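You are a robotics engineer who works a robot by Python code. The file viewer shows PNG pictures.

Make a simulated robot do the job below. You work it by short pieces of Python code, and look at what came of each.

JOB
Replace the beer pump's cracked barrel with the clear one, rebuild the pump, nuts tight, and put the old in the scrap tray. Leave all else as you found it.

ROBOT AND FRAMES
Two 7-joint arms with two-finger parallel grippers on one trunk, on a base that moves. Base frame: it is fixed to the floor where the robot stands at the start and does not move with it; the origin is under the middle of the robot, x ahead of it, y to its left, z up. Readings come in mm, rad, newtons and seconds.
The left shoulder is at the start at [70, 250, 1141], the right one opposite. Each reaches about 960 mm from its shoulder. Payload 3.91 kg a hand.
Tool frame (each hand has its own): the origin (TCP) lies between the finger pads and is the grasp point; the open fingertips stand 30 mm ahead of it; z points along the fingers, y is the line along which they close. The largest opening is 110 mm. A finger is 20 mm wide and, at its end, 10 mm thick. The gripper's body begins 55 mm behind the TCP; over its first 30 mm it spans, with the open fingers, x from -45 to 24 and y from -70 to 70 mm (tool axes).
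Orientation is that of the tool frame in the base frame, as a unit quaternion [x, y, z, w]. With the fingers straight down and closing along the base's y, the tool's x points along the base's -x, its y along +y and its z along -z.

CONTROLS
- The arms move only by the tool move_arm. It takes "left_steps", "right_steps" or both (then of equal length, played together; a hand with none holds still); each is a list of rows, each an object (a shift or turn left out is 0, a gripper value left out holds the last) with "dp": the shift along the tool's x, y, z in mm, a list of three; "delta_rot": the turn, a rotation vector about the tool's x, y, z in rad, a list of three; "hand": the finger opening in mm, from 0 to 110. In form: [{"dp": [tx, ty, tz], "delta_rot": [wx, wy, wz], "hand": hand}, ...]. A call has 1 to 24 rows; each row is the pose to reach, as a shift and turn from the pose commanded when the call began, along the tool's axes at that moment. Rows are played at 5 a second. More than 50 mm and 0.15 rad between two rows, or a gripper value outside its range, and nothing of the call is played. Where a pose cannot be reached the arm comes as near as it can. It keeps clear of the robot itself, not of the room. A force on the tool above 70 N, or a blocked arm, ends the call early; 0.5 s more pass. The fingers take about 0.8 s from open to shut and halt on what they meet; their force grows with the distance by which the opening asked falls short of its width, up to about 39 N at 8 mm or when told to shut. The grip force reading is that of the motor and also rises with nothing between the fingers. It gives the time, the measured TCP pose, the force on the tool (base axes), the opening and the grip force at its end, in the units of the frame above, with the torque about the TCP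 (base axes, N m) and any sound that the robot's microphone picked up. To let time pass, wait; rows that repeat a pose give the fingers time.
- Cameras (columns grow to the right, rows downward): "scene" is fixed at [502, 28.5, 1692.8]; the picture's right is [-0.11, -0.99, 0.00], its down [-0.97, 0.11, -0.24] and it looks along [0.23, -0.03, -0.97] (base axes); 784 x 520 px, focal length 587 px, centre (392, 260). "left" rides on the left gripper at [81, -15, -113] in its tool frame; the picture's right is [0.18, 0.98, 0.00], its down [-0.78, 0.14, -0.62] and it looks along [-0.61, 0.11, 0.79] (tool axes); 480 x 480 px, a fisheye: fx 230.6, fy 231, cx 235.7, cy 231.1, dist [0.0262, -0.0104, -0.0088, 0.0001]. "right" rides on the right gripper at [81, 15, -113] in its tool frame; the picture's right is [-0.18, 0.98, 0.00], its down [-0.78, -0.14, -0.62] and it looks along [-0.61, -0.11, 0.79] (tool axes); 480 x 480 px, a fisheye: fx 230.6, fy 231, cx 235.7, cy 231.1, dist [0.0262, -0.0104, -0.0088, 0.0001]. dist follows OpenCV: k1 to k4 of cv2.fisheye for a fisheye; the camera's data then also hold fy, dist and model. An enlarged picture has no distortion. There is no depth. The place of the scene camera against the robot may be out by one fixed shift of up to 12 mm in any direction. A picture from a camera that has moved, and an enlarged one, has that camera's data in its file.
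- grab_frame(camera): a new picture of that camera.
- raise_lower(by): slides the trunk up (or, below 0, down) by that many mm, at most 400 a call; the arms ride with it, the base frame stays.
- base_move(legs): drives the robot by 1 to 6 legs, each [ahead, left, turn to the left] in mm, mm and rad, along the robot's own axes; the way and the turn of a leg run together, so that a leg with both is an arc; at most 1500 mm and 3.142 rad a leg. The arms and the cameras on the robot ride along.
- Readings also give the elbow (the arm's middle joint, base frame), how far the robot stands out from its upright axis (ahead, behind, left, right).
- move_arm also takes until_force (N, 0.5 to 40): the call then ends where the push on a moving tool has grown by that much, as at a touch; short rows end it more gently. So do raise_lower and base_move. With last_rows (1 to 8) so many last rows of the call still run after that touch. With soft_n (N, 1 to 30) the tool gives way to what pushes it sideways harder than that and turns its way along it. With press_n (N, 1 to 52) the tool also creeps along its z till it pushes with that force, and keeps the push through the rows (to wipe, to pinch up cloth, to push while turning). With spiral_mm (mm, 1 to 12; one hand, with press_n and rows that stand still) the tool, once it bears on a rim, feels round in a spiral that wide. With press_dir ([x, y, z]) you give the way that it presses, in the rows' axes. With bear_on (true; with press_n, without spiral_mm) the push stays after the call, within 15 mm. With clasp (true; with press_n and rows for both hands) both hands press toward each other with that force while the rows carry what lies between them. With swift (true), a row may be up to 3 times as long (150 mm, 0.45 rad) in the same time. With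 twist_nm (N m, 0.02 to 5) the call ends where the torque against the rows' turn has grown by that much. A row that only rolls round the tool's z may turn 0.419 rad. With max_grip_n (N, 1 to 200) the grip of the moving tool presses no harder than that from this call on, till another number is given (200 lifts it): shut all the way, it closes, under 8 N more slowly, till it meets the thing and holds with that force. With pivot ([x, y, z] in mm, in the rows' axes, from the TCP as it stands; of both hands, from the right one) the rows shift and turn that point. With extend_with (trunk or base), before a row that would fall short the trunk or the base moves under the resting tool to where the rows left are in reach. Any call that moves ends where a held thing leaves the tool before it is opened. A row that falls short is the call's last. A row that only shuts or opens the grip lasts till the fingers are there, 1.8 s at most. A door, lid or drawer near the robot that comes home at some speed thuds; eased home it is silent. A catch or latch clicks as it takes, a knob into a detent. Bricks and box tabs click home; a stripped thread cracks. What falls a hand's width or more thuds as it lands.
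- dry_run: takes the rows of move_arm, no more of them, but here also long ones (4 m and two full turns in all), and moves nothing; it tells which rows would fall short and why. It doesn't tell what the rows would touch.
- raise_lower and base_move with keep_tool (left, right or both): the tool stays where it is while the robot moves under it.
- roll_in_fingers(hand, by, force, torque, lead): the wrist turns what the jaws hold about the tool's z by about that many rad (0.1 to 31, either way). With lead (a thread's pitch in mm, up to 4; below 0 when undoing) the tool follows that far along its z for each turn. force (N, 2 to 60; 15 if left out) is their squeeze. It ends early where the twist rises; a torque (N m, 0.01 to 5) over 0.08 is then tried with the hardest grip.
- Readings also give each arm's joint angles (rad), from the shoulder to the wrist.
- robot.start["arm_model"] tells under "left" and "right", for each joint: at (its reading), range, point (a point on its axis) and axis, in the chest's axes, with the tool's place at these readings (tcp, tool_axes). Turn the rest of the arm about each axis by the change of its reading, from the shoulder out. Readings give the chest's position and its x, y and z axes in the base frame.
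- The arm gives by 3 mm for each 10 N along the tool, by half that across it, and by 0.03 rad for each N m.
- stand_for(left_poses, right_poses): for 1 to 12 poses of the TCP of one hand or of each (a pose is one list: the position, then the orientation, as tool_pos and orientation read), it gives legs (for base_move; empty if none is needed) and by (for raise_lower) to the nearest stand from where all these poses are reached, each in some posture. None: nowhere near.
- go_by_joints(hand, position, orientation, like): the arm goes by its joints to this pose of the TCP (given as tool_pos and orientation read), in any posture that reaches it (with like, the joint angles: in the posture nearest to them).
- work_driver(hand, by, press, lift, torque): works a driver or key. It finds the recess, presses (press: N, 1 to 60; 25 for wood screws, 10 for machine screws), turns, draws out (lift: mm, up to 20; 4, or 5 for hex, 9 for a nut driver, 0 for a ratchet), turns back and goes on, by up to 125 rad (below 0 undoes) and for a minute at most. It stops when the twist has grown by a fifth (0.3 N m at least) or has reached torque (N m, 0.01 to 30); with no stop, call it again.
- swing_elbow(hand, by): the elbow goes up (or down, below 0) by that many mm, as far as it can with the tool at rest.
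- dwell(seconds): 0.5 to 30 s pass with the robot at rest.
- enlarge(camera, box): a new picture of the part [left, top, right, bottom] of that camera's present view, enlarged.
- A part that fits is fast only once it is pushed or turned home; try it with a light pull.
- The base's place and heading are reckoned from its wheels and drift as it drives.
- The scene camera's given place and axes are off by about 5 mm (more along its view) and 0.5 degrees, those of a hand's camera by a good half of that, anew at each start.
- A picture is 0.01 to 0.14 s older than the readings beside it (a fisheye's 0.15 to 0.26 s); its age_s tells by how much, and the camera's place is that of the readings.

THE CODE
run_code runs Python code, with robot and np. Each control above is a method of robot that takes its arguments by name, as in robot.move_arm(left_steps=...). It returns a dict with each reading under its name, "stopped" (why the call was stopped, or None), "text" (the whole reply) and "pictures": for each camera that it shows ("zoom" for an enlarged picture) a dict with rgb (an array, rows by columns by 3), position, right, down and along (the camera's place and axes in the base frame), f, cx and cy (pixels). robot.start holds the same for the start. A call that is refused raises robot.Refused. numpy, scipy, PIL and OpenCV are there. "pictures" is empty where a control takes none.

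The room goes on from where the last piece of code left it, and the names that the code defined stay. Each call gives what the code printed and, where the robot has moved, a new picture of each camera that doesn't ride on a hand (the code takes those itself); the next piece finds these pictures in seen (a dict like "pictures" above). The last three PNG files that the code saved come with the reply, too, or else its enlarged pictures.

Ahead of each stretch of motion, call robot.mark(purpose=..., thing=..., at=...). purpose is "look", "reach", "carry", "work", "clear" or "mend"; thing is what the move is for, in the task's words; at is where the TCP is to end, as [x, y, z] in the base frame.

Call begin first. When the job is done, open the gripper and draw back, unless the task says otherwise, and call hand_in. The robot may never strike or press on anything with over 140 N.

Request:
begin()

```text
The code runs in /workdir/runs/start0.
clock: 0.0
left_tool_pos: [545.1, 220.6, 1071.7]
left_orientation: [0.0, 1.0, 0.0, -0.001]
left_ft_force: [-1.0, 0.7, -0.1]
left_torque: [0.0, 0.02, 0.0]
left_grip_width: 110.0
left_grip_force: 0.0
left_joint angles: [1.421, 0.749, -1.038, 1.874, 1.588, -2.011, 1.1]
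left_elbow: [372.8, 510.7, 1107.8]
right_tool_pos: [448.3, -222.7, 1015.2]
right_orientation: [0.0, 1.0, 0.0, 0.0]
right_ft_force: [-0.2, 0.7, 0.1]
right_torque: [0.04, 0.02, 0.0]
right_grip_width: 110.2
right_grip_force: 0.1
right_joint angles: [1.19, 0.845, -0.913, 2.215, -1.56, 2.011, -1.854]
right_elbow: [329.3, -539.3, 1049.0]
trunk travel left (down, up): [-576.0, 364.0]
robot x, y, heading: [2.0, 1.0, -0.001]
stands out: [601.0, 290.0, 593.0, 621.0]
chest position: [4.1, -1.0, 1141.7]
chest axes: [[1.0, 0.0, -0.0038], [0.0, 1.0, 0.0001], [0.0038, -0.0001, 1.0]]
at 0 s; pictures: scene
```

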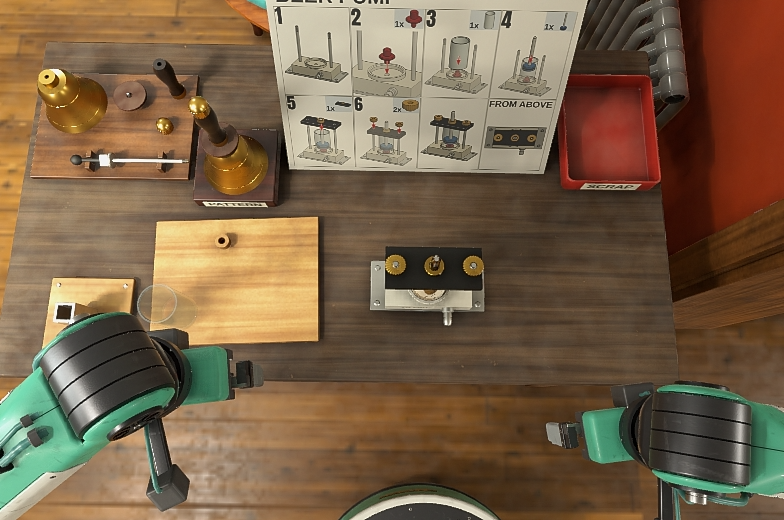

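```python
from PIL import Image
import cv2
def sv(p,name):
    Image.fromarray(p['rgb']).save(name)
r=robot.enlarge(camera='scene',box=[262,0,432,100]); sv(r['pictures']['zoom'],'a.png')
r=robot.enlarge(camera='scene',box=[412,0,582,100]); sv(r['pictures']['zoom'],'b.png')
r=robot.enlarge(camera='scene',box=[275,85,565,180]); sv(r['pictures']['zoom'],'c.png')
print({k:v for k,v in r['pictures']['zoom'].items() if k!='rgb'}, r['pictures']['zoom']['rgb'].shape)
print(robot.start.keys())
print(robot.start['arm_model'])
```

```text
{'position': array([ 502. ,   28.5, 1692.8]), 'right': array([-0.1112, -0.9938,  0.    ]), 'down': array([-0.9659,  0.108 , -0.2353]), 'along': array([ 0.2339, -0.0262, -0.9719]), 'f': 1587.5, 'cx': 316.3, 'cy': 604.7, 'age_s': 0.084} (520, 784, 3)
dict_keys(['stopped', 'text', 'clock', 'left_tool_pos', 'left_orientation', 'left_ft_force', 'left_torque', 'left_grip_width', 'left_grip_force', 'left_joint angles', 'left_elbow', 'right_tool_pos', 'right_orientation', 'right_ft_force', 'right_torque', 'right_grip_width', 'right_grip_force', 'right_joint angles', 'right_elbow', 'trunk travel left (down, up)', 'robot x, y, heading', 'stands out', 'chest position', 'chest axes', 'pictures', 'arm_model'])
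{'left': {'at': [1.42017, 0.74857, -1.03882, 1.87431, 1.58877, -2.01132, 1.09938], 'range': [[-1.15192, 2.96706], [-0.40143, 2.56563], [-2.56563, 2.56563], [0.03491, 2.51327], [-2.86234, 2.86234], [-2.00713, 2.00713], [-3.00197, 3.00197]], 'point': [[65.7, 174.5, 0.6], [65.7, 250.1, 0.6], [152.7, 331.8, -12.3], [368.7, 509.7, -34.0], [434.8, 423.5, 17.2], [537.4, 220.7, 125.2], [537.7, 220.7, 70.2]], 'axis': [[0.0, -1.0, 0.0001], [0.1463, 0.0001, 0.9892], [-0.7248, -0.6806, 0.1073], [0.2154, -0.3718, -0.903], [-0.4079, 0.8059, -0.4291], [-0.891, -0.4541, -0.0058], [-0.0065, 0.0, 1.0]], 'slides': [False, False, False, False, False, False, False], 'tcp': [538.6, 220.7, -64.8], 'tool_axes': [[-1.0, 0.0, -0.0065], [0.0, 1.0, 0.0], [0.0065, 0.0, -1.0]]}, 'right': {'at': [1.19031, 0.84456, -0.91298, 2.21465, -1.56102, 2.01062, -1.85302], 'range': [[-1.15192, 2.96706], [-0.40143, 2.56563], [-2.56563, 2.56563], [0.03491, 2.51327], [-2.86234, 2.86234], [-2.00713, 2.00713], [-3.00197, 3.00197]], 'point': [[65.7, -174.3, 0.6], [65.7, -249.9, 0.6], [139.8, -339.6, -28.7], [328.2, -538.5, -90.1], [376.9, -441.2, -39.2], [439.6, -222.6, 68.3], [440.0, -222.6, 13.3]], 'axis': [[0.0, -1.0, 0.0001], [-0.3678, -0.0001, -0.9299], [0.6175, -0.7477, -0.2442], [-0.134, -0.406, 0.904], [0.2492, 0.8691, 0.4273], [-0.9604, 0.2786, -0.0065], [0.0067, -0.0003, -1.0]], 'slides': [False, False, False, False, False, False, False], 'tcp': [440.9, -222.6, -121.7], 'tool_axes': [[-1.0, 0.0001, -0.0067], [0.0001, 1.0, -0.0003], [0.0067, -0.0003, -1.0]]}}
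at 0 s; pictures: a.png, b.png, c.png
```

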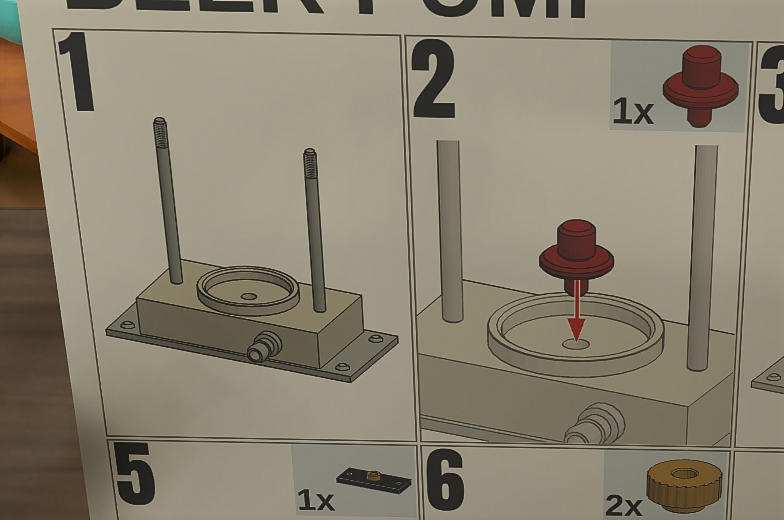

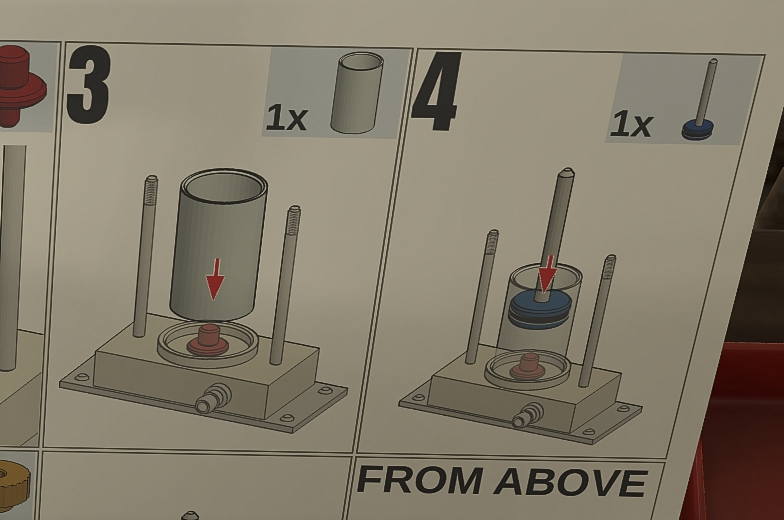

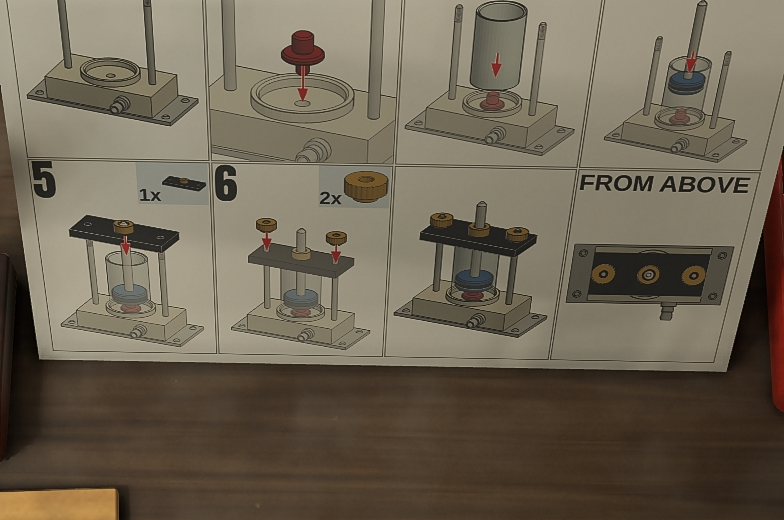

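```python
r=robot.enlarge(camera='scene',box=[362,238,496,330]); Zp=r['pictures']['zoom']; sv(Zp,'a.png')
r=robot.enlarge(camera='scene',box=[120,205,330,350]); Zb=r['pictures']['zoom']; sv(Zb,'b.png')
r=robot.enlarge(camera='scene',box=[285,90,420,175]); sv(r['pictures']['zoom'],'c.png')
```

```text
at 0 s; pictures: a.png, b.png, c.png
```

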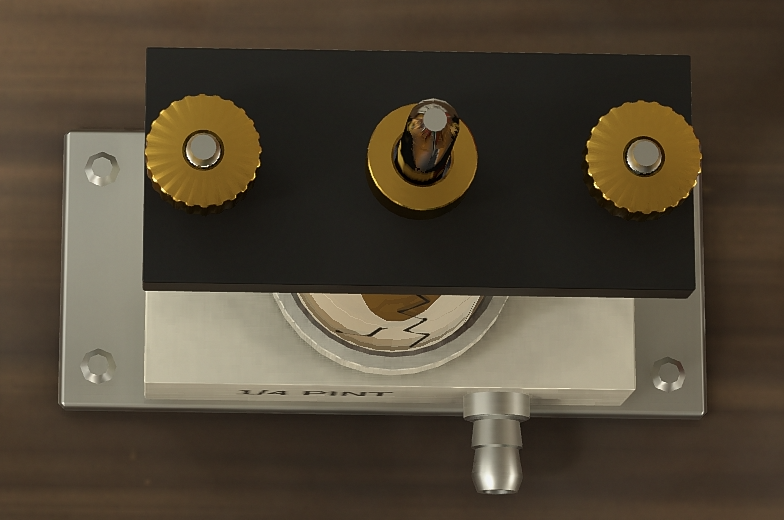

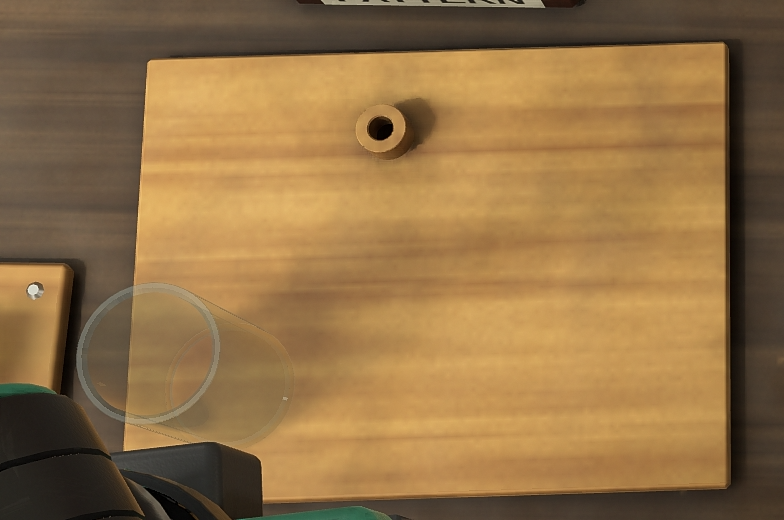

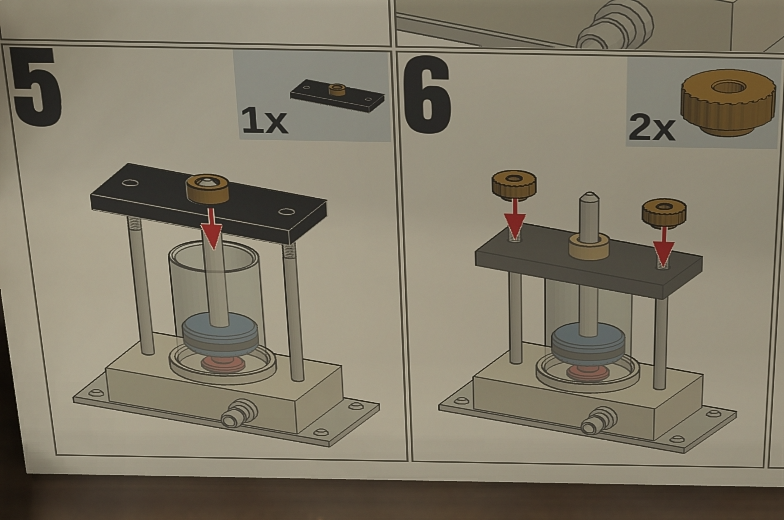

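```python
r=robot.grab_frame(camera='left'); L0=r['pictures']['left']; sv(L0,'a.png')
r=robot.grab_frame(camera='right'); R0=r['pictures']['right']; sv(R0,'b.png')
r=robot.enlarge(camera='scene',box=[415,90,555,175]); sv(r['pictures']['zoom'],'c.png')
print({k:v for k,v in L0.items() if k!='rgb'});print({k:v for k,v in R0.items() if k!='rgb'})
S0=robot.start['pictures']['scene']
print({k:v for k,v in S0.items() if k!='rgb'})
```

```text
{'position': array([ 466.1,  205.8, 1184.2]), 'right': array([-0.1782,  0.984 ,  0.0025]), 'down': array([0.7773, 0.1392, 0.6136]), 'along': array([ 0.6034,  0.1113, -0.7896]), 'f': 230.6, 'cx': 235.7, 'cy': 231.1, 'fy': 231.0, 'dist': array([ 0.0262, -0.0104, -0.0088,  0.0001]), 'model': 'fisheye', 'age_s': 0.183}
{'position': array([ 367.9, -207. , 1129.2]), 'right': array([1.794e-01, 9.838e-01, 6.000e-04]), 'down': array([ 0.7757, -0.1419,  0.6148]), 'along': array([ 0.6049, -0.1099, -0.7886]), 'f': 230.6, 'cx': 235.7, 'cy': 231.1, 'fy': 231.0, 'dist': array([ 0.0262, -0.0104, -0.0088,  0.0001]), 'model': 'fisheye', 'age_s': 0.19}
{'position': array([ 502. ,   28.5, 1692.8]), 'right': array([-0.1112, -0.9938,  0.    ]), 'down': array([-0.9659,  0.108 , -0.2353]), 'along': array([ 0.2339, -0.0262, -0.9719]), 'f': 587.2, 'cx': 392.0, 'cy': 260.0, 'age_s': 0.084}
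at 0 s; pictures: a.png, b.png, c.png
```

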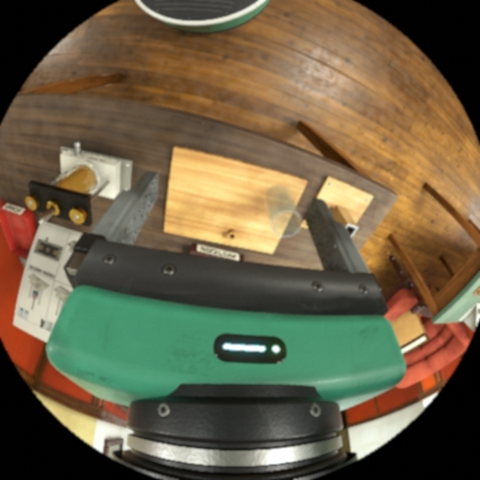

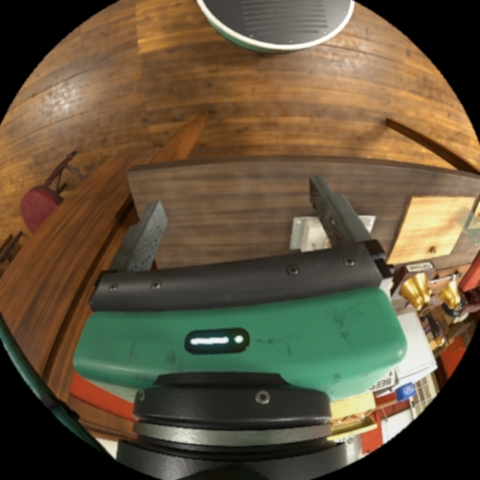

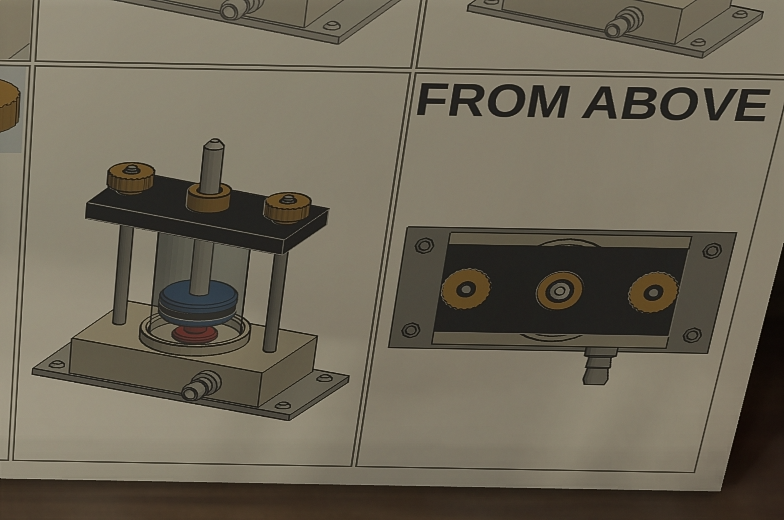

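```python
r=robot.enlarge(camera='left',box=[15,130,145,240]); Lp=r['pictures']['zoom']; sv(Lp,'a.png')
print({k:v for k,v in Lp.items() if k!='rgb'},Lp['rgb'].shape)
r=robot.enlarge(camera='left',box=[205,160,315,260]); Lb=r['pictures']['zoom']; sv(Lb,'b.png')
print({k:v for k,v in Lb.items() if k!='rgb'})
r=robot.enlarge(camera='right',box=[385,180,480,275]); Rb=r['pictures']['zoom']; sv(Rb,'c.png')
print({k:v for k,v in Rb.items() if k!='rgb'})
```

```text
{'position': array([ 466.1,  205.8, 1184.2]), 'right': array([-0.1782,  0.984 ,  0.0025]), 'down': array([0.7773, 0.1392, 0.6136]), 'along': array([ 0.6034,  0.1113, -0.7896]), 'f': 412.6, 'cx': 650.3, 'cy': 376.9, 'age_s': 0.183} (480, 480, 3)
{'position': array([ 466.1,  205.8, 1184.2]), 'right': array([-0.1782,  0.984 ,  0.0025]), 'down': array([0.7773, 0.1392, 0.6136]), 'along': array([ 0.6034,  0.1113, -0.7896]), 'f': 947.6, 'cx': 130.5, 'cy': 334.2, 'age_s': 0.183}
{'position': array([ 367.9, -207. , 1129.2]), 'right': array([1.794e-01, 9.838e-01, 6.000e-04]), 'down': array([ 0.7757, -0.1419,  0.6148]), 'along': array([ 0.6049, -0.1099, -0.7886]), 'f': 443.8, 'cx': -332.0, 'cy': 252.4, 'age_s': 0.19}
at 0 s; pictures: a.png, b.png, c.png
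```

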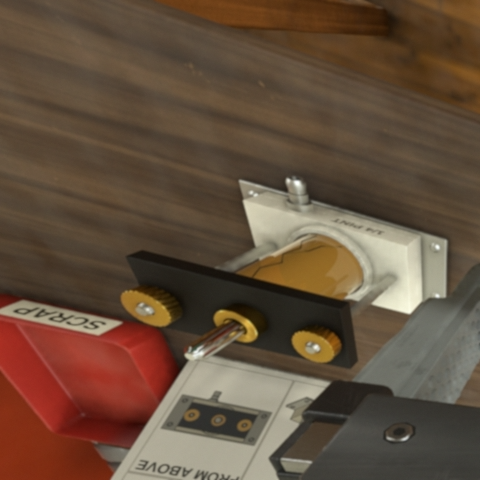

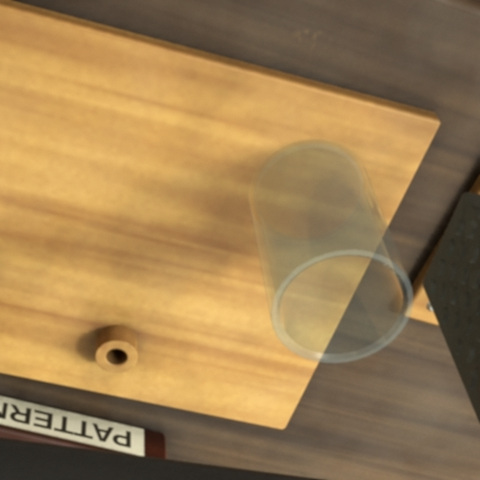

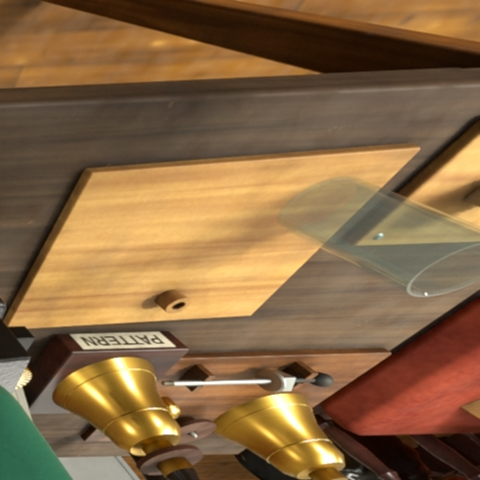

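```python
from scipy.spatial.transform import Rotation as Rot
np.set_printoptions(precision=1,suppress=True)
def ray(p,u,v):
    if p.get('model')=='fisheye':
        K=np.array([[p['f'],0,p['cx']],[0,p['fy'],p['cy']],[0,0,1.]])
        x,y=cv2.fisheye.undistortPoints(np.array([[[u,v]]],float),K,np.array(p['dist'],float))[0,0]
    else:
        x=(u-p['cx'])/p['f']; y=(v-p['cy'])/p.get('fy',p['f'])
    d=np.array(p['along'])+x*np.array(p['right'])+y*np.array(p['down'])
    return np.array(p['position'],float),d/np.linalg.norm(d)
def proj(p,X):
    d=np.array(X,float)-p['position']
    c=np.array([d@p['right'],d@p['down'],d@p['along']])
    if p.get('model')=='fisheye':
        r=np.hypot(c[0],c[1]); th=np.arctan2(r,c[2]); k=p['dist']
        td=th*(1+k[0]*th**2+k[1]*th**4+k[2]*th**6+k[3]*th**8)
        return np.array([p['cx']+p['f']*td*c[0]/r,p['cy']+p['fy']*td*c[1]/r])
    return np.array([p['cx']+p['f']*c[0]/c[2],p['cy']+p.get('fy',p['f'])*c[1]/c[2]])
def tri(*obs):
    A=np.zeros((3,3));b=np.zeros(3);rs=[]
    for p,u,v in obs:
        o,d=ray(p,u,v);M=np.eye(3)-np.outer(d,d);A+=M;b+=M@o;rs.append((o,M))
    X=np.linalg.solve(A,b)
    return X,[round(float(np.linalg.norm(M@(X-o))),1) for o,M in rs]
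def onz(p,u,v,z):
    o,d=ray(p,u,v); return o+d*(z-o[2])/d[2]
print('studL',tri((Zp,202,147),(Lp,312,349)))
print('studR',tri((Zp,646,153),(Lp,142,310)))
print('rod',tri((Zp,434,118),(Lp,190,354)))
print('plate near R top',tri((Zp,695,290),(Lp,127,257)))
print('plate near L top',tri((Zp,143,282),(Lp,341,307)))
print('plate far L top',tri((Zp,146,47),(Lp,347,368)))
print('baseplate near L',tri((Zp,59,406),(Lp,447,238)))
print('baseplate near R',tri((Zp,706,414),(Lp,239,180)))
print('screw near L',tri((Zp,98,365),(Lp,437,247)))
print('screw near R',tri((Zp,669,374),(Lp,253,193)))
print('block near L top',tri((Zp,144,382),(Lp,409,236)))
print('block near R top',tri((Zp,636,390),(Lp,243,199)))
print('peg',tri((Zb,380,128),(Lb,117,356),(Rb,178,305)))
print('barrel top',tri((Zb,148.5,353),(Lb,342,305)))
print('board far L',tri((Zb,148,60),(Lb,286,429),(Rb,251,315)))
print('board near R',tri((Zb,728,486),(Rb,90,170)))
```

```text
studL (array([673.5,   1.9, 941. ]), [4.3, 4.3])
studR (array([660.5, -99.9, 940.4]), [4.1, 4.1])
rod (array([666.8, -49.4, 970.6]), [4.7, 4.7])
plate near R top (array([ 630.9, -108.8,  923.9]), [3.1, 3.1])
plate near L top (array([646.2,  18.9, 923.9]), [4.5, 4.5])
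plate far L top (array([702. ,  10.9, 925.6]), [5.7, 5.7])
baseplate near L (array([638.8,  43.9, 794.3]), [5.3, 5.3])
baseplate near R (array([ 617.7, -129.9,  793.7]), [4.2, 4.2])
screw near L (array([649.7,  32.4, 792.6]), [4.7, 4.7])
screw near R (array([ 628.6, -122.1,  793.4]), [5.5, 5.5])
block near L top (array([637.4,  19.3, 813.1]), [7.9, 7.9])
block near R top (array([ 622.1, -107.5,  822.9]), [4.3, 4.3])
peg (array([780.7, 260.4, 797.8]), [8.2, 5.2, 5.8])
barrel top (array([672.5, 335.8, 876.6]), [5.3, 5.3])
board far L (array([829.9, 368.2, 782.8]), [7.6, 4.6, 6.5])
board near R (array([611. , 128.7, 776.4]), [4.6, 4.6])
at 0 s; pictures: none, as the robot has not moved
```

```python
r=robot.enlarge(camera='scene',box=[530,400,640,473]); Zr=r['pictures']['zoom']; sv(Zr,'a.png')
r=robot.enlarge(camera='scene',box=[185,335,295,408]); Zl=r['pictures']['zoom']; sv(Zl,'b.png')
r=robot.enlarge(camera='left',box=[85,110,385,330]); Lf=r['pictures']['zoom']
r=robot.enlarge(camera='right',box=[85,110,385,330]); Rf=r['pictures']['zoom']
Image.fromarray(np.hstack([Lf['rgb'],Rf['rgb']])).resize((1920,960),Image.LANCZOS).save('c.png')
st=robot.start
def T(h,r=None):
    r=r or last
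    return np.array(r[h+'_tool_pos'],float),Rot.from_quat(r[h+'_orientation'])
last=st
for h,Z,s in(('right',Zr,1),('left',Zl,-1)):
    p,R=T(h)
    for q in ([10,55*s,30],[-10,55*s,30],[10,65*s,30],[-10,65*s,30],[0,70*s,-55]):
        print(h,q,proj(Z,p+R.apply(q)))
print(r.keys())
print(r['text'])
```

```text
right [10, 55, 30] [263.9 278.9]
right [-10, 55, 30] [241.8 151.7]
right [10, 65, 30] [203.1 286. ]
right [-10, 65, 30] [181.3 158.8]
right [0, 70, -55] [320.1 254.8]
left [10, -55, 30] [555.8 359.6]
left [-10, -55, 30] [548.  227.1]
left [10, -65, 30] [621.4 352.1]
left [-10, -65, 30] [613.2 219.8]
left [0, -70, -55] [527.5 251.6]
dict_keys(['stopped', 'text', '1.23 times; it has an f, cx and cy of its own', 'pictures'])
1.23 times; it has an f, cx and cy of its own
at 0 s; pictures: a.png, b.png, c.png
```

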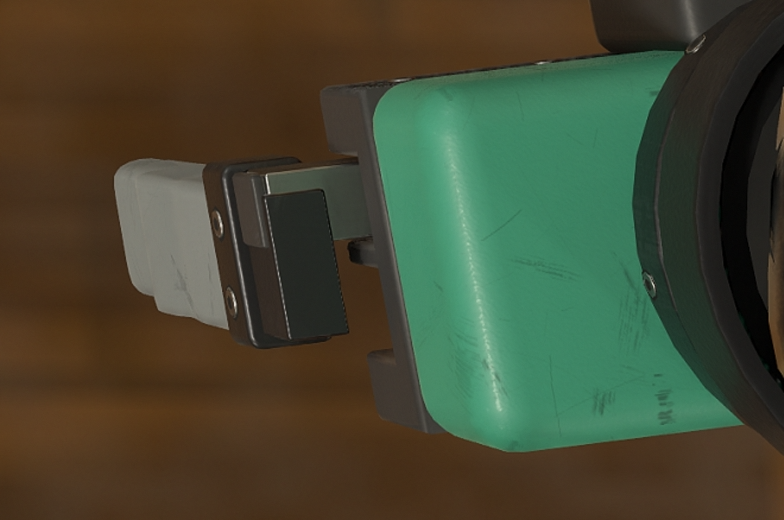

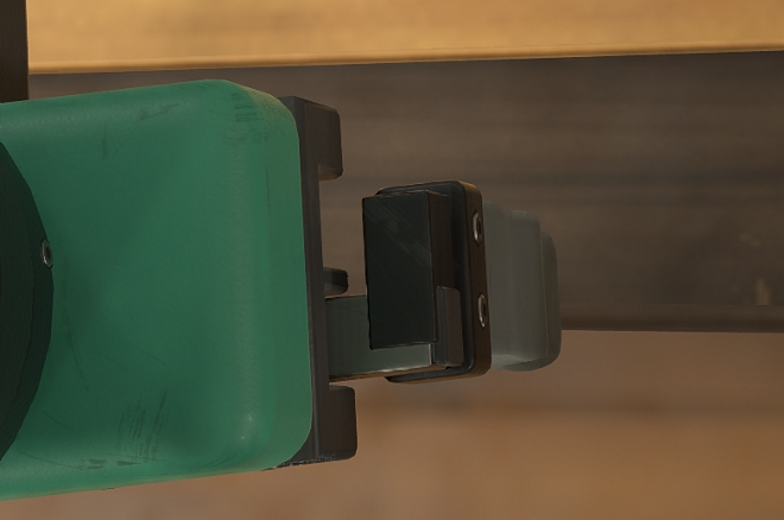

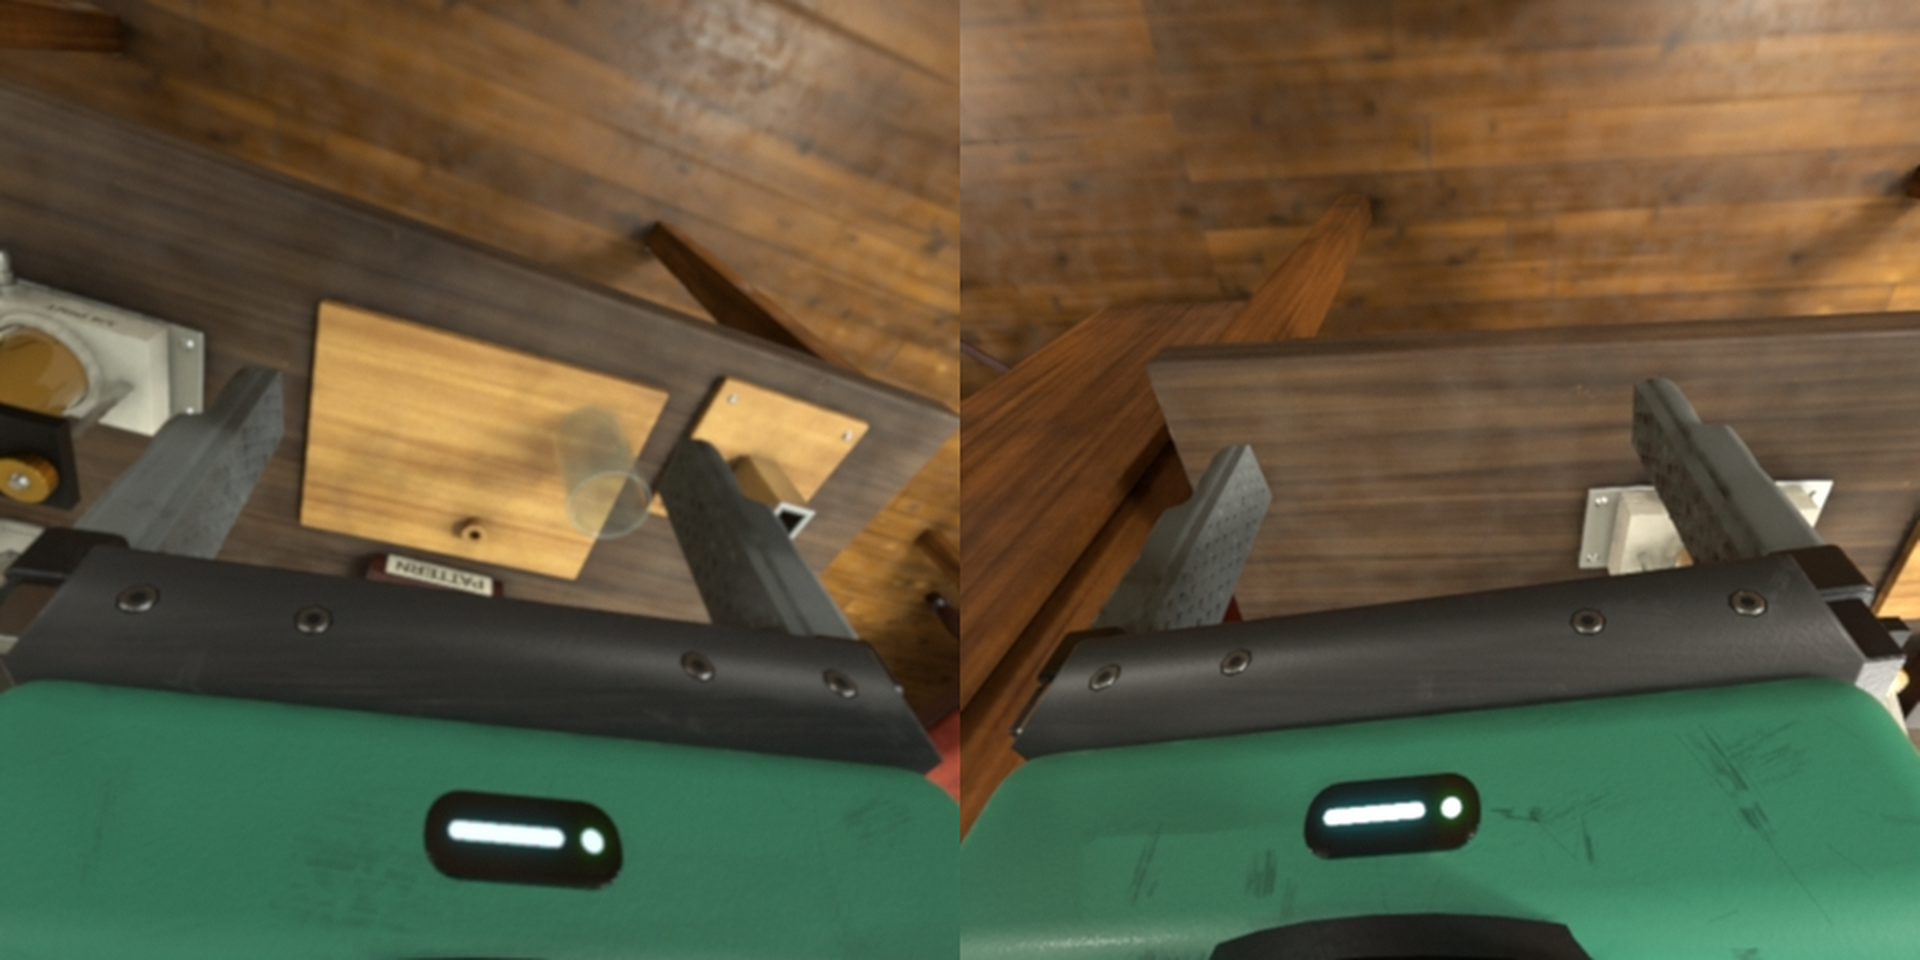

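```python
def zoom(cam,box):
    p=robot.enlarge(camera=cam,box=[int(round(b)) for b in box])['pictures']['zoom']; p['cam']=cam
    if cam!='scene': p['tool']=T(cam)
    return p
def frame(cam):
    p=robot.grab_frame(camera=cam)['pictures'][cam]; p['cam']=cam
    if cam!='scene': p['tool']=T(cam)
    return p
for p in (Zp,Zb,Zr,Zl,S0): p['cam']='scene'
for p in (Lp,Lb,L0,Lf): p['cam']='left'; p['tool']=T('left')
for p in (Rb,R0,Rf): p['cam']='right'; p['tool']=T('right')
tips={}
ims=[]
for h,F in(('left',L0),('right',R0)):
    p,R=T(h)
    row=[]
    for s in(-1,1):
        c=proj(F,p+R.apply([0,57*s,25]))
        z=zoom(h,[c[0]-30,c[1]-30,c[0]+30,c[1]+30]); tips[h,s]=z
        im=z['rgb'].copy()
        for q in ([10,55*s,30],[-10,55*s,30],[10,65*s,30],[10,55*s,0],[-10,55*s,0]):
            u=proj(z,p+R.apply(q)); print(h,q,u)
            cv2.circle(im,tuple(int(round(a)) for a in u),2,(255,0,0),-1)
        row.append(im)
    ims.append(np.hstack(row))
Image.fromarray(ims[0]).resize((1920,960),Image.LANCZOS).save('a.png')
Image.fromarray(ims[1]).resize((1920,960),Image.LANCZOS).save('b.png')
for h,F in(('left',L0),('right',R0)):
    p,R=T(h); print(R.inv().apply(F['position']-p), np.round(R.inv().apply(F['along']),4).tolist())
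```

```text
left [10, -55, 30] [286.9 143.3]
left [-10, -55, 30] [293.1 321.1]
left [10, -65, 30] [181.  125.8]
left [10, -55, 0] [187.  292.4]
left [-10, -55, 0] [203.  487.7]
left [10, 55, 30] [229.9 137.9]
left [-10, 55, 30] [158.1 298.2]
left [10, 65, 30] [323.2 153.3]
left [10, 55, 0] [326.  311.8]
left [-10, 55, 0] [235.2 483.3]
right [10, -55, 30] [250.3 135.4]
right [-10, -55, 30] [321.7 293.7]
right [10, -65, 30] [157.9 150.8]
right [10, -55, 0] [155.9 307.8]
right [-10, -55, 0] [245.9 477. ]
right [10, 55, 30] [193.3 138.9]
right [-10, 55, 30] [188.6 315.8]
right [10, 65, 30] [298.6 121.3]
right [10, 55, 0] [290.3 287.9]
right [-10, 55, 0] [276.5 481.8]
[  79.2  -14.8 -112.3] [-0.605, 0.1113, 0.7884]
[  80.4   15.7 -114. ] [-0.6049, -0.1099, 0.7886]
at 0 s; pictures: a.png, b.png
```

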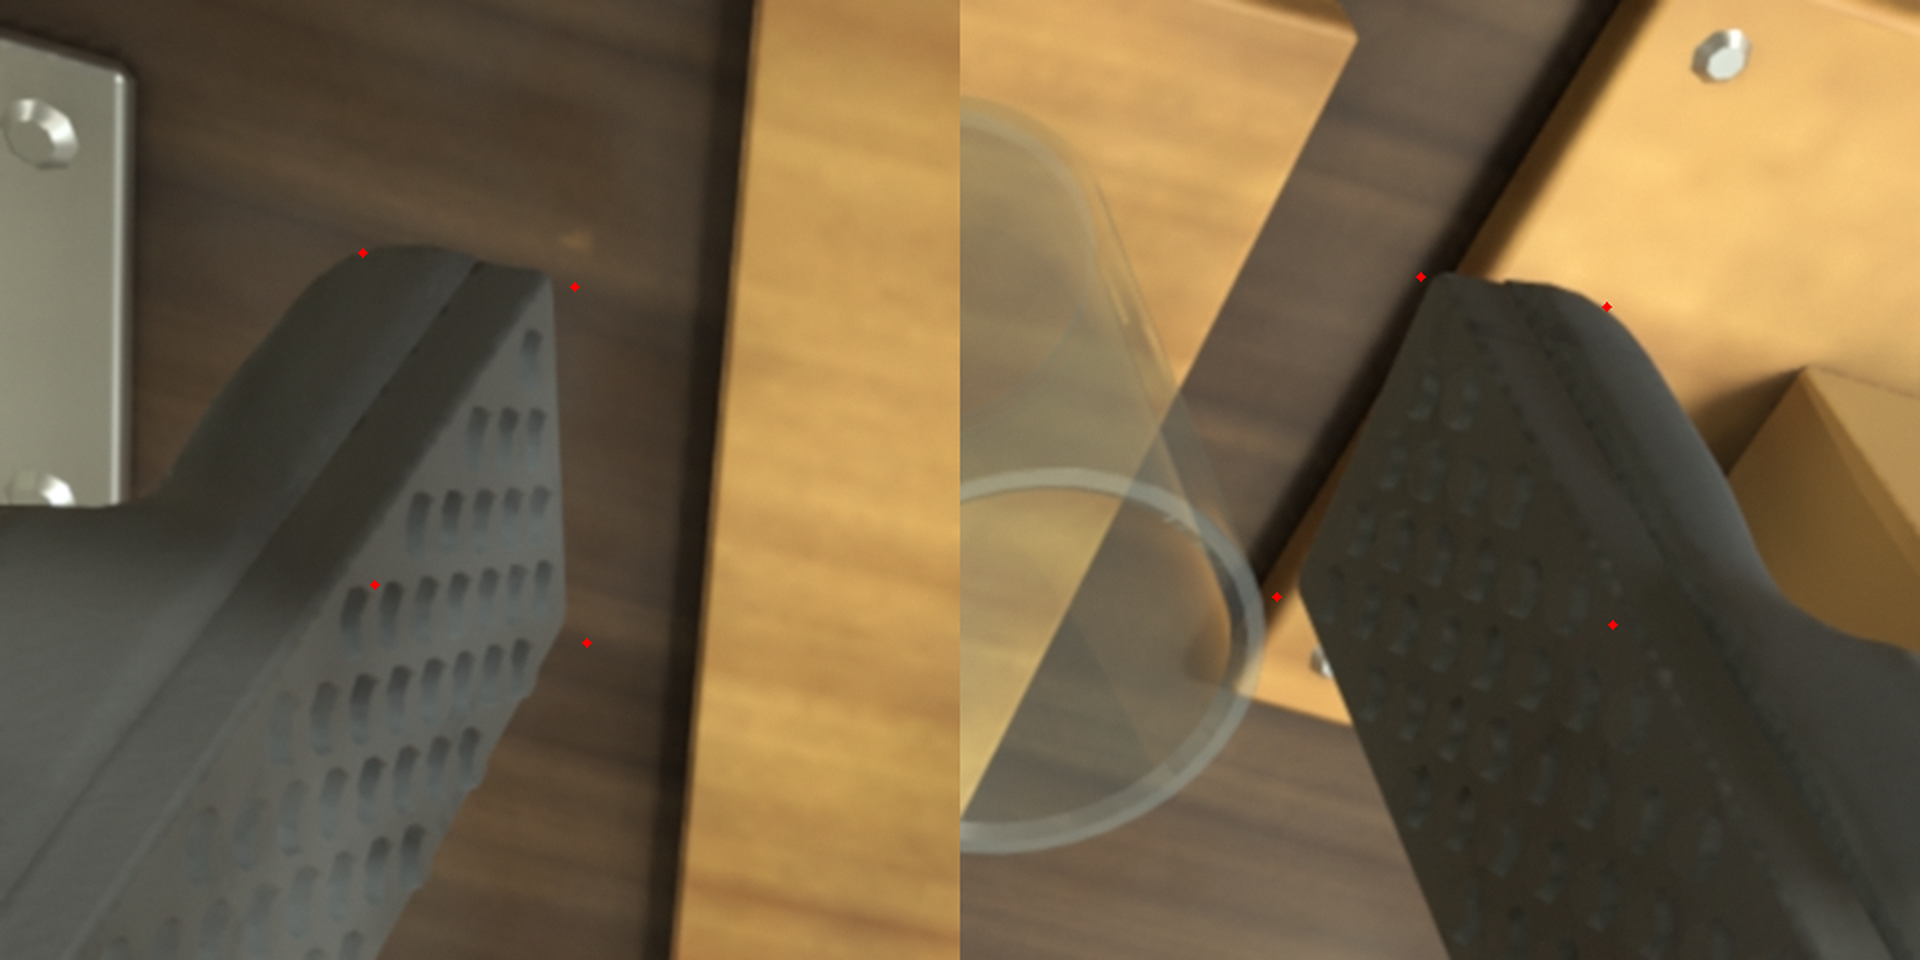

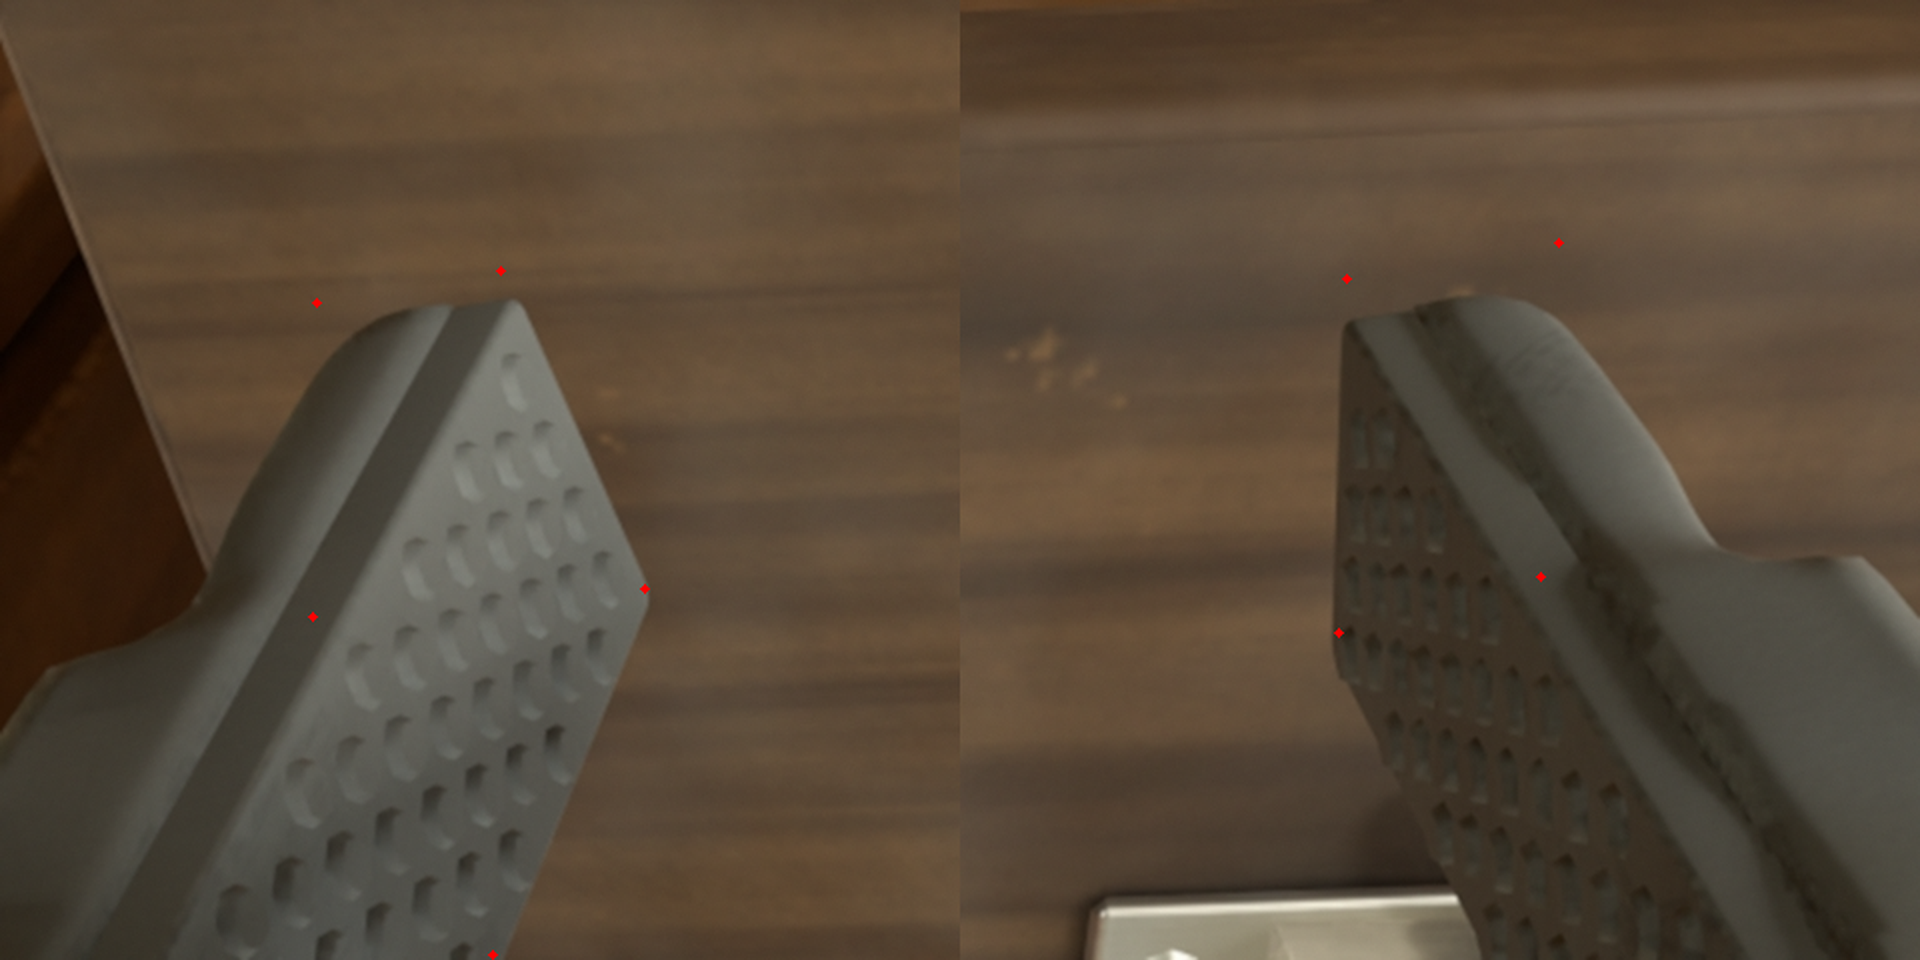

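```python
from scipy.optimize import least_squares
CAL={c:np.zeros(6) for c in('scene','left','right')}
def cor(p,cal=None):
    c=(cal or CAL)[p['cam']]
    M=np.array([p['right'],p['down'],p['along']],float).T
    U,_,Vt=np.linalg.svd(M); M=U@Vt
    q=dict(p); q['position']=np.array(p['position'],float)+M@c[:3]
    M2=M@Rot.from_rotvec(c[3:]).as_matrix()
    q['right'],q['down'],q['along']=M2.T
    return q
OBS={}   # name -> list of (pic,u,v)
def add(n,*o): OBS.setdefault(n,[]).extend(o)
add('studL',(Zp,202,147),(Lp,312,349))
add('studR',(Zp,646,153),(Lp,142,310))
add('rod',(Zp,434,118),(Lp,189,355))
add('plNR',(Zp,695,290),(Lp,127,257))
add('plNL',(Zp,143,282),(Lp,341,307))
add('plFL',(Zp,146,47),(Lp,347,368))
add('bpNL',(Zp,59,406),(Lp,447,238),(Rf,(1833-960)/2,481/2))
add('bpNR',(Zp,706,414),(Lp,239,180),(tips['right',1],(1097-960)/2,903/2))
add('scNL',(Zp,98,365),(Lp,437,247),(tips['left',-1],35/2,138/2))
add('scNR',(Zp,669,374),(Lp,253,193),(Rf,(1602-960)/2,501/2))
add('peg',(Zb,380,128),(Lb,117,356),(Rb,178,305))
add('nbTop',(Zb,148.5,353),(Lb,342,305))
add('bdFL',(Zb,148,60),(Lb,286,429),(Rb,251,315))
add('bdNR',(Zb,728,486),(Rb,90,170),(Lf,322/2,303/2))
add('bdFR',(Zb,726,43),(Lf,302/2,523/2))
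add('bdNL',(Lb,440,122),(Rb,419,149))
KN=[] # (pic,u,v,X,sigma mm)
def tipobs(h,z,q,u,v,s=0.5):
    p,R=z['tool']; KN.append((z,u,v,p+R.apply(q),s))
tipobs('left',tips['left',-1],[10,-55,30],551/2,266/2); tipobs('left',tips['left',-1],[-10,-55,30],566/2,622/2)
tipobs('left',tips['left',1],[10,55,30],(1438-960)/2,268/2); tipobs('left',tips['left',1],[-10,55,30],(1298-960)/2,583/2)
tipobs('right',tips['right',-1],[10,-55,30],519/2,295/2); tipobs('right',tips['right',-1],[-10,-55,30],651/2,599/2)
tipobs('right',tips['right',1],[10,55,30],(1344-960)/2,317/2); tipobs('right',tips['right',1],[-10,55,30],(1332-960)/2,668/2)
def BA(verbose=True):
    names=[n for n in OBS if len(OBS[n])>1]
    X0=[tri(*[(cor(p),u,v) for p,u,v in OBS[n]])[0] for n in names]
    cams=['scene','left','right']
    x0=np.concatenate([CAL[c] for c in cams]+X0)
    def perp(p,u,v,X):
        o,d=ray(p,u,v); w=X-o; e=w-d*(w@d); return e,np.linalg.norm(w)
    def res(x,rep=False):
        cal={c:x[6*i:6*i+6] for i,c in enumerate(cams)}; out=[]; cache={}
        def C(p):
            if id(p) not in cache: cache[id(p)]=cor(p,cal)
            return cache[id(p)]
        out+=list(cal['scene'][:3]/9)+list(cal['scene'][3:]/0.008)
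        for c in cams[1:]: out+=list(cal[c][:3]/2.5)+list(cal[c][3:]/0.005)
        for i,n in enumerate(names):
            X=x[18+3*i:21+3*i]; es=[]
            for p,u,v in OBS[n]:
                e,D=perp(C(p),u,v,X); s=np.hypot(0.35,D*1.0/p['f']); out+=list(e/s); es.append(round(float(np.linalg.norm(e)),1))
            if rep: print(n,X,es)
        es=[]
        for p,u,v,X,s in KN:
            e,D=perp(C(p),u,v,X); out+=list(e/s); es.append(round(float(np.linalg.norm(e)),1))
        if rep: print('known',es)
        return np.array(out)
    s=least_squares(res,x0,loss='soft_l1',f_scale=2,x_scale='jac')
    for i,c in enumerate(cams): CAL[c]=s.x[6*i:6*i+6]; print(c,CAL[c][:3],np.round(np.degrees(CAL[c][3:]),2).tolist())
    if verbose: res(s.x,True)
    return {n:s.x[18+3*i:21+3*i] for i,n in enumerate(names)}
P=BA()
```

```text
scene [ 8.6 -1.9  1.6] [-0.16, 0.17, 0.15]
left [ 0.4 -0.2  2.8] [-0.2, -0.13, -0.1]
right [-0.6 -0.9 -1.5] [0.12, 0.17, -0.36]
studL [677.7  -6.6 932.4] [0.1, 0.7]
studR [ 664.3 -110.1  932.5] [0.0, 0.2]
rod [670.9 -58.4 964.2] [0.1, 0.4]
plNR [ 633.7 -119.7  915.1] [0.2, 1.6]
plNL [650.6  10.5 913.8] [0.0, 0.0]
plFL [707.    3.2 917.3] [0.2, 1.3]
bpNL [643.8  35.8 780.2] [0.1, 1.2, 1.3]
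bpNR [ 621.3 -141.9  779.9] [0.1, 0.4, 0.0]
scNL [653.5  23.9 783.8] [0.1, 2.7, 0.3]
scNR [ 633.1 -133.   781.7] [0.2, 2.4, 0.7]
peg [776.1 255.3 801.2] [0.2, 0.2, 0.5]
nbTop [671.6 328.7 878.8] [0.1, 0.1]
bdFL [824.  361.4 786.7] [0.2, 0.3, 0.1]
bdNR [605.1 119.5 784. ] [0.1, 0.5, 1.4]
bdFR [803.2 103.2 784.6] [0.1, 0.6]
bdNL [627.7 377.1 786.7] [0.1, 0.9]
known [0.2, 0.2, 0.3, 0.4, 0.2, 0.4, 0.0, 0.1]
at 0 s; pictures: none, as the robot has not moved
```

```python
def down(yaw=0.0):
    return Rot.from_euler('z',yaw)*Rot.from_quat([0,1,0,0])
YAW=-np.arctan2(P['studL'][0]-P['studR'][0],P['studL'][1]-P['studR'][1]); print(np.degrees(YAW))
def pose(p,R): return [float(a) for a in p]+[float(a) for a in R.as_quat()]
Sc=cor(S0)
for n,(u,v,z) in dict(trayFL=(570,75,815),trayFR=(650,77,815),trayNR=(660,181,815),trayNL=(563,181,815),cardL=(289,169,776),cardR=(544,173,776),edgeL=(0,376,776),edgeR=(678,385,776),patt=(235,208,776),holder=(64,312,880)).items():
    print(n,onz(Sc,u,v,z))
R0_=down(YAW)
lp=[pose(p,R0_) for p in ([678,-7,948],[664,-110,948],[664,-110,1010],[671,-58,1100],[671,-58,890],[672,329,870],[680,160,816],[750,200,816])]
rp=[pose(p,R0_) for p in ([671,-58,900],[671,-58,1040],[810,-350,880],[810,-350,1000])]
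print(robot.stand_for(left_poses=lp)['text'])
print(robot.stand_for(right_poses=rp)['text'])
print(robot.stand_for(left_poses=lp,right_poses=rp)['text'])
z=zoom('scene',[540,55,700,200]); Zt=z; sv(z,'a.png')
z=zoom('left',[0,170,70,280]); Lt=z; sv(z,'b.png')
z=zoom('left',[45,150,105,210]); sv(z,'c.png')
```

```text
-7.382893416864109
trayFL [ 991.7 -336.3  815. ]
trayFR [ 973.  -467.8  815. ]
trayNR [ 791.1 -443.9  815. ]
trayNL [ 808.6 -290.8  815. ]
cardL [894.9 145.  776. ]
cardR [ 839.7 -275.7  776. ]
edgeL [607.7 608.7 776. ]
edgeR [ 475.9 -419.   776. ]
patt [836.8 237.8 776. ]
holder [674.  457.1 880. ]
legs: [[75.0, -75.0, 0.0]]
by: 0.0
legs: [[150.0, 0.0, 0.0]]
by: 0.0
legs: [[150.0, 0.0, 0.0]]
by: 0.0
at 0 s; pictures: scene, a.png, b.png, c.png
```

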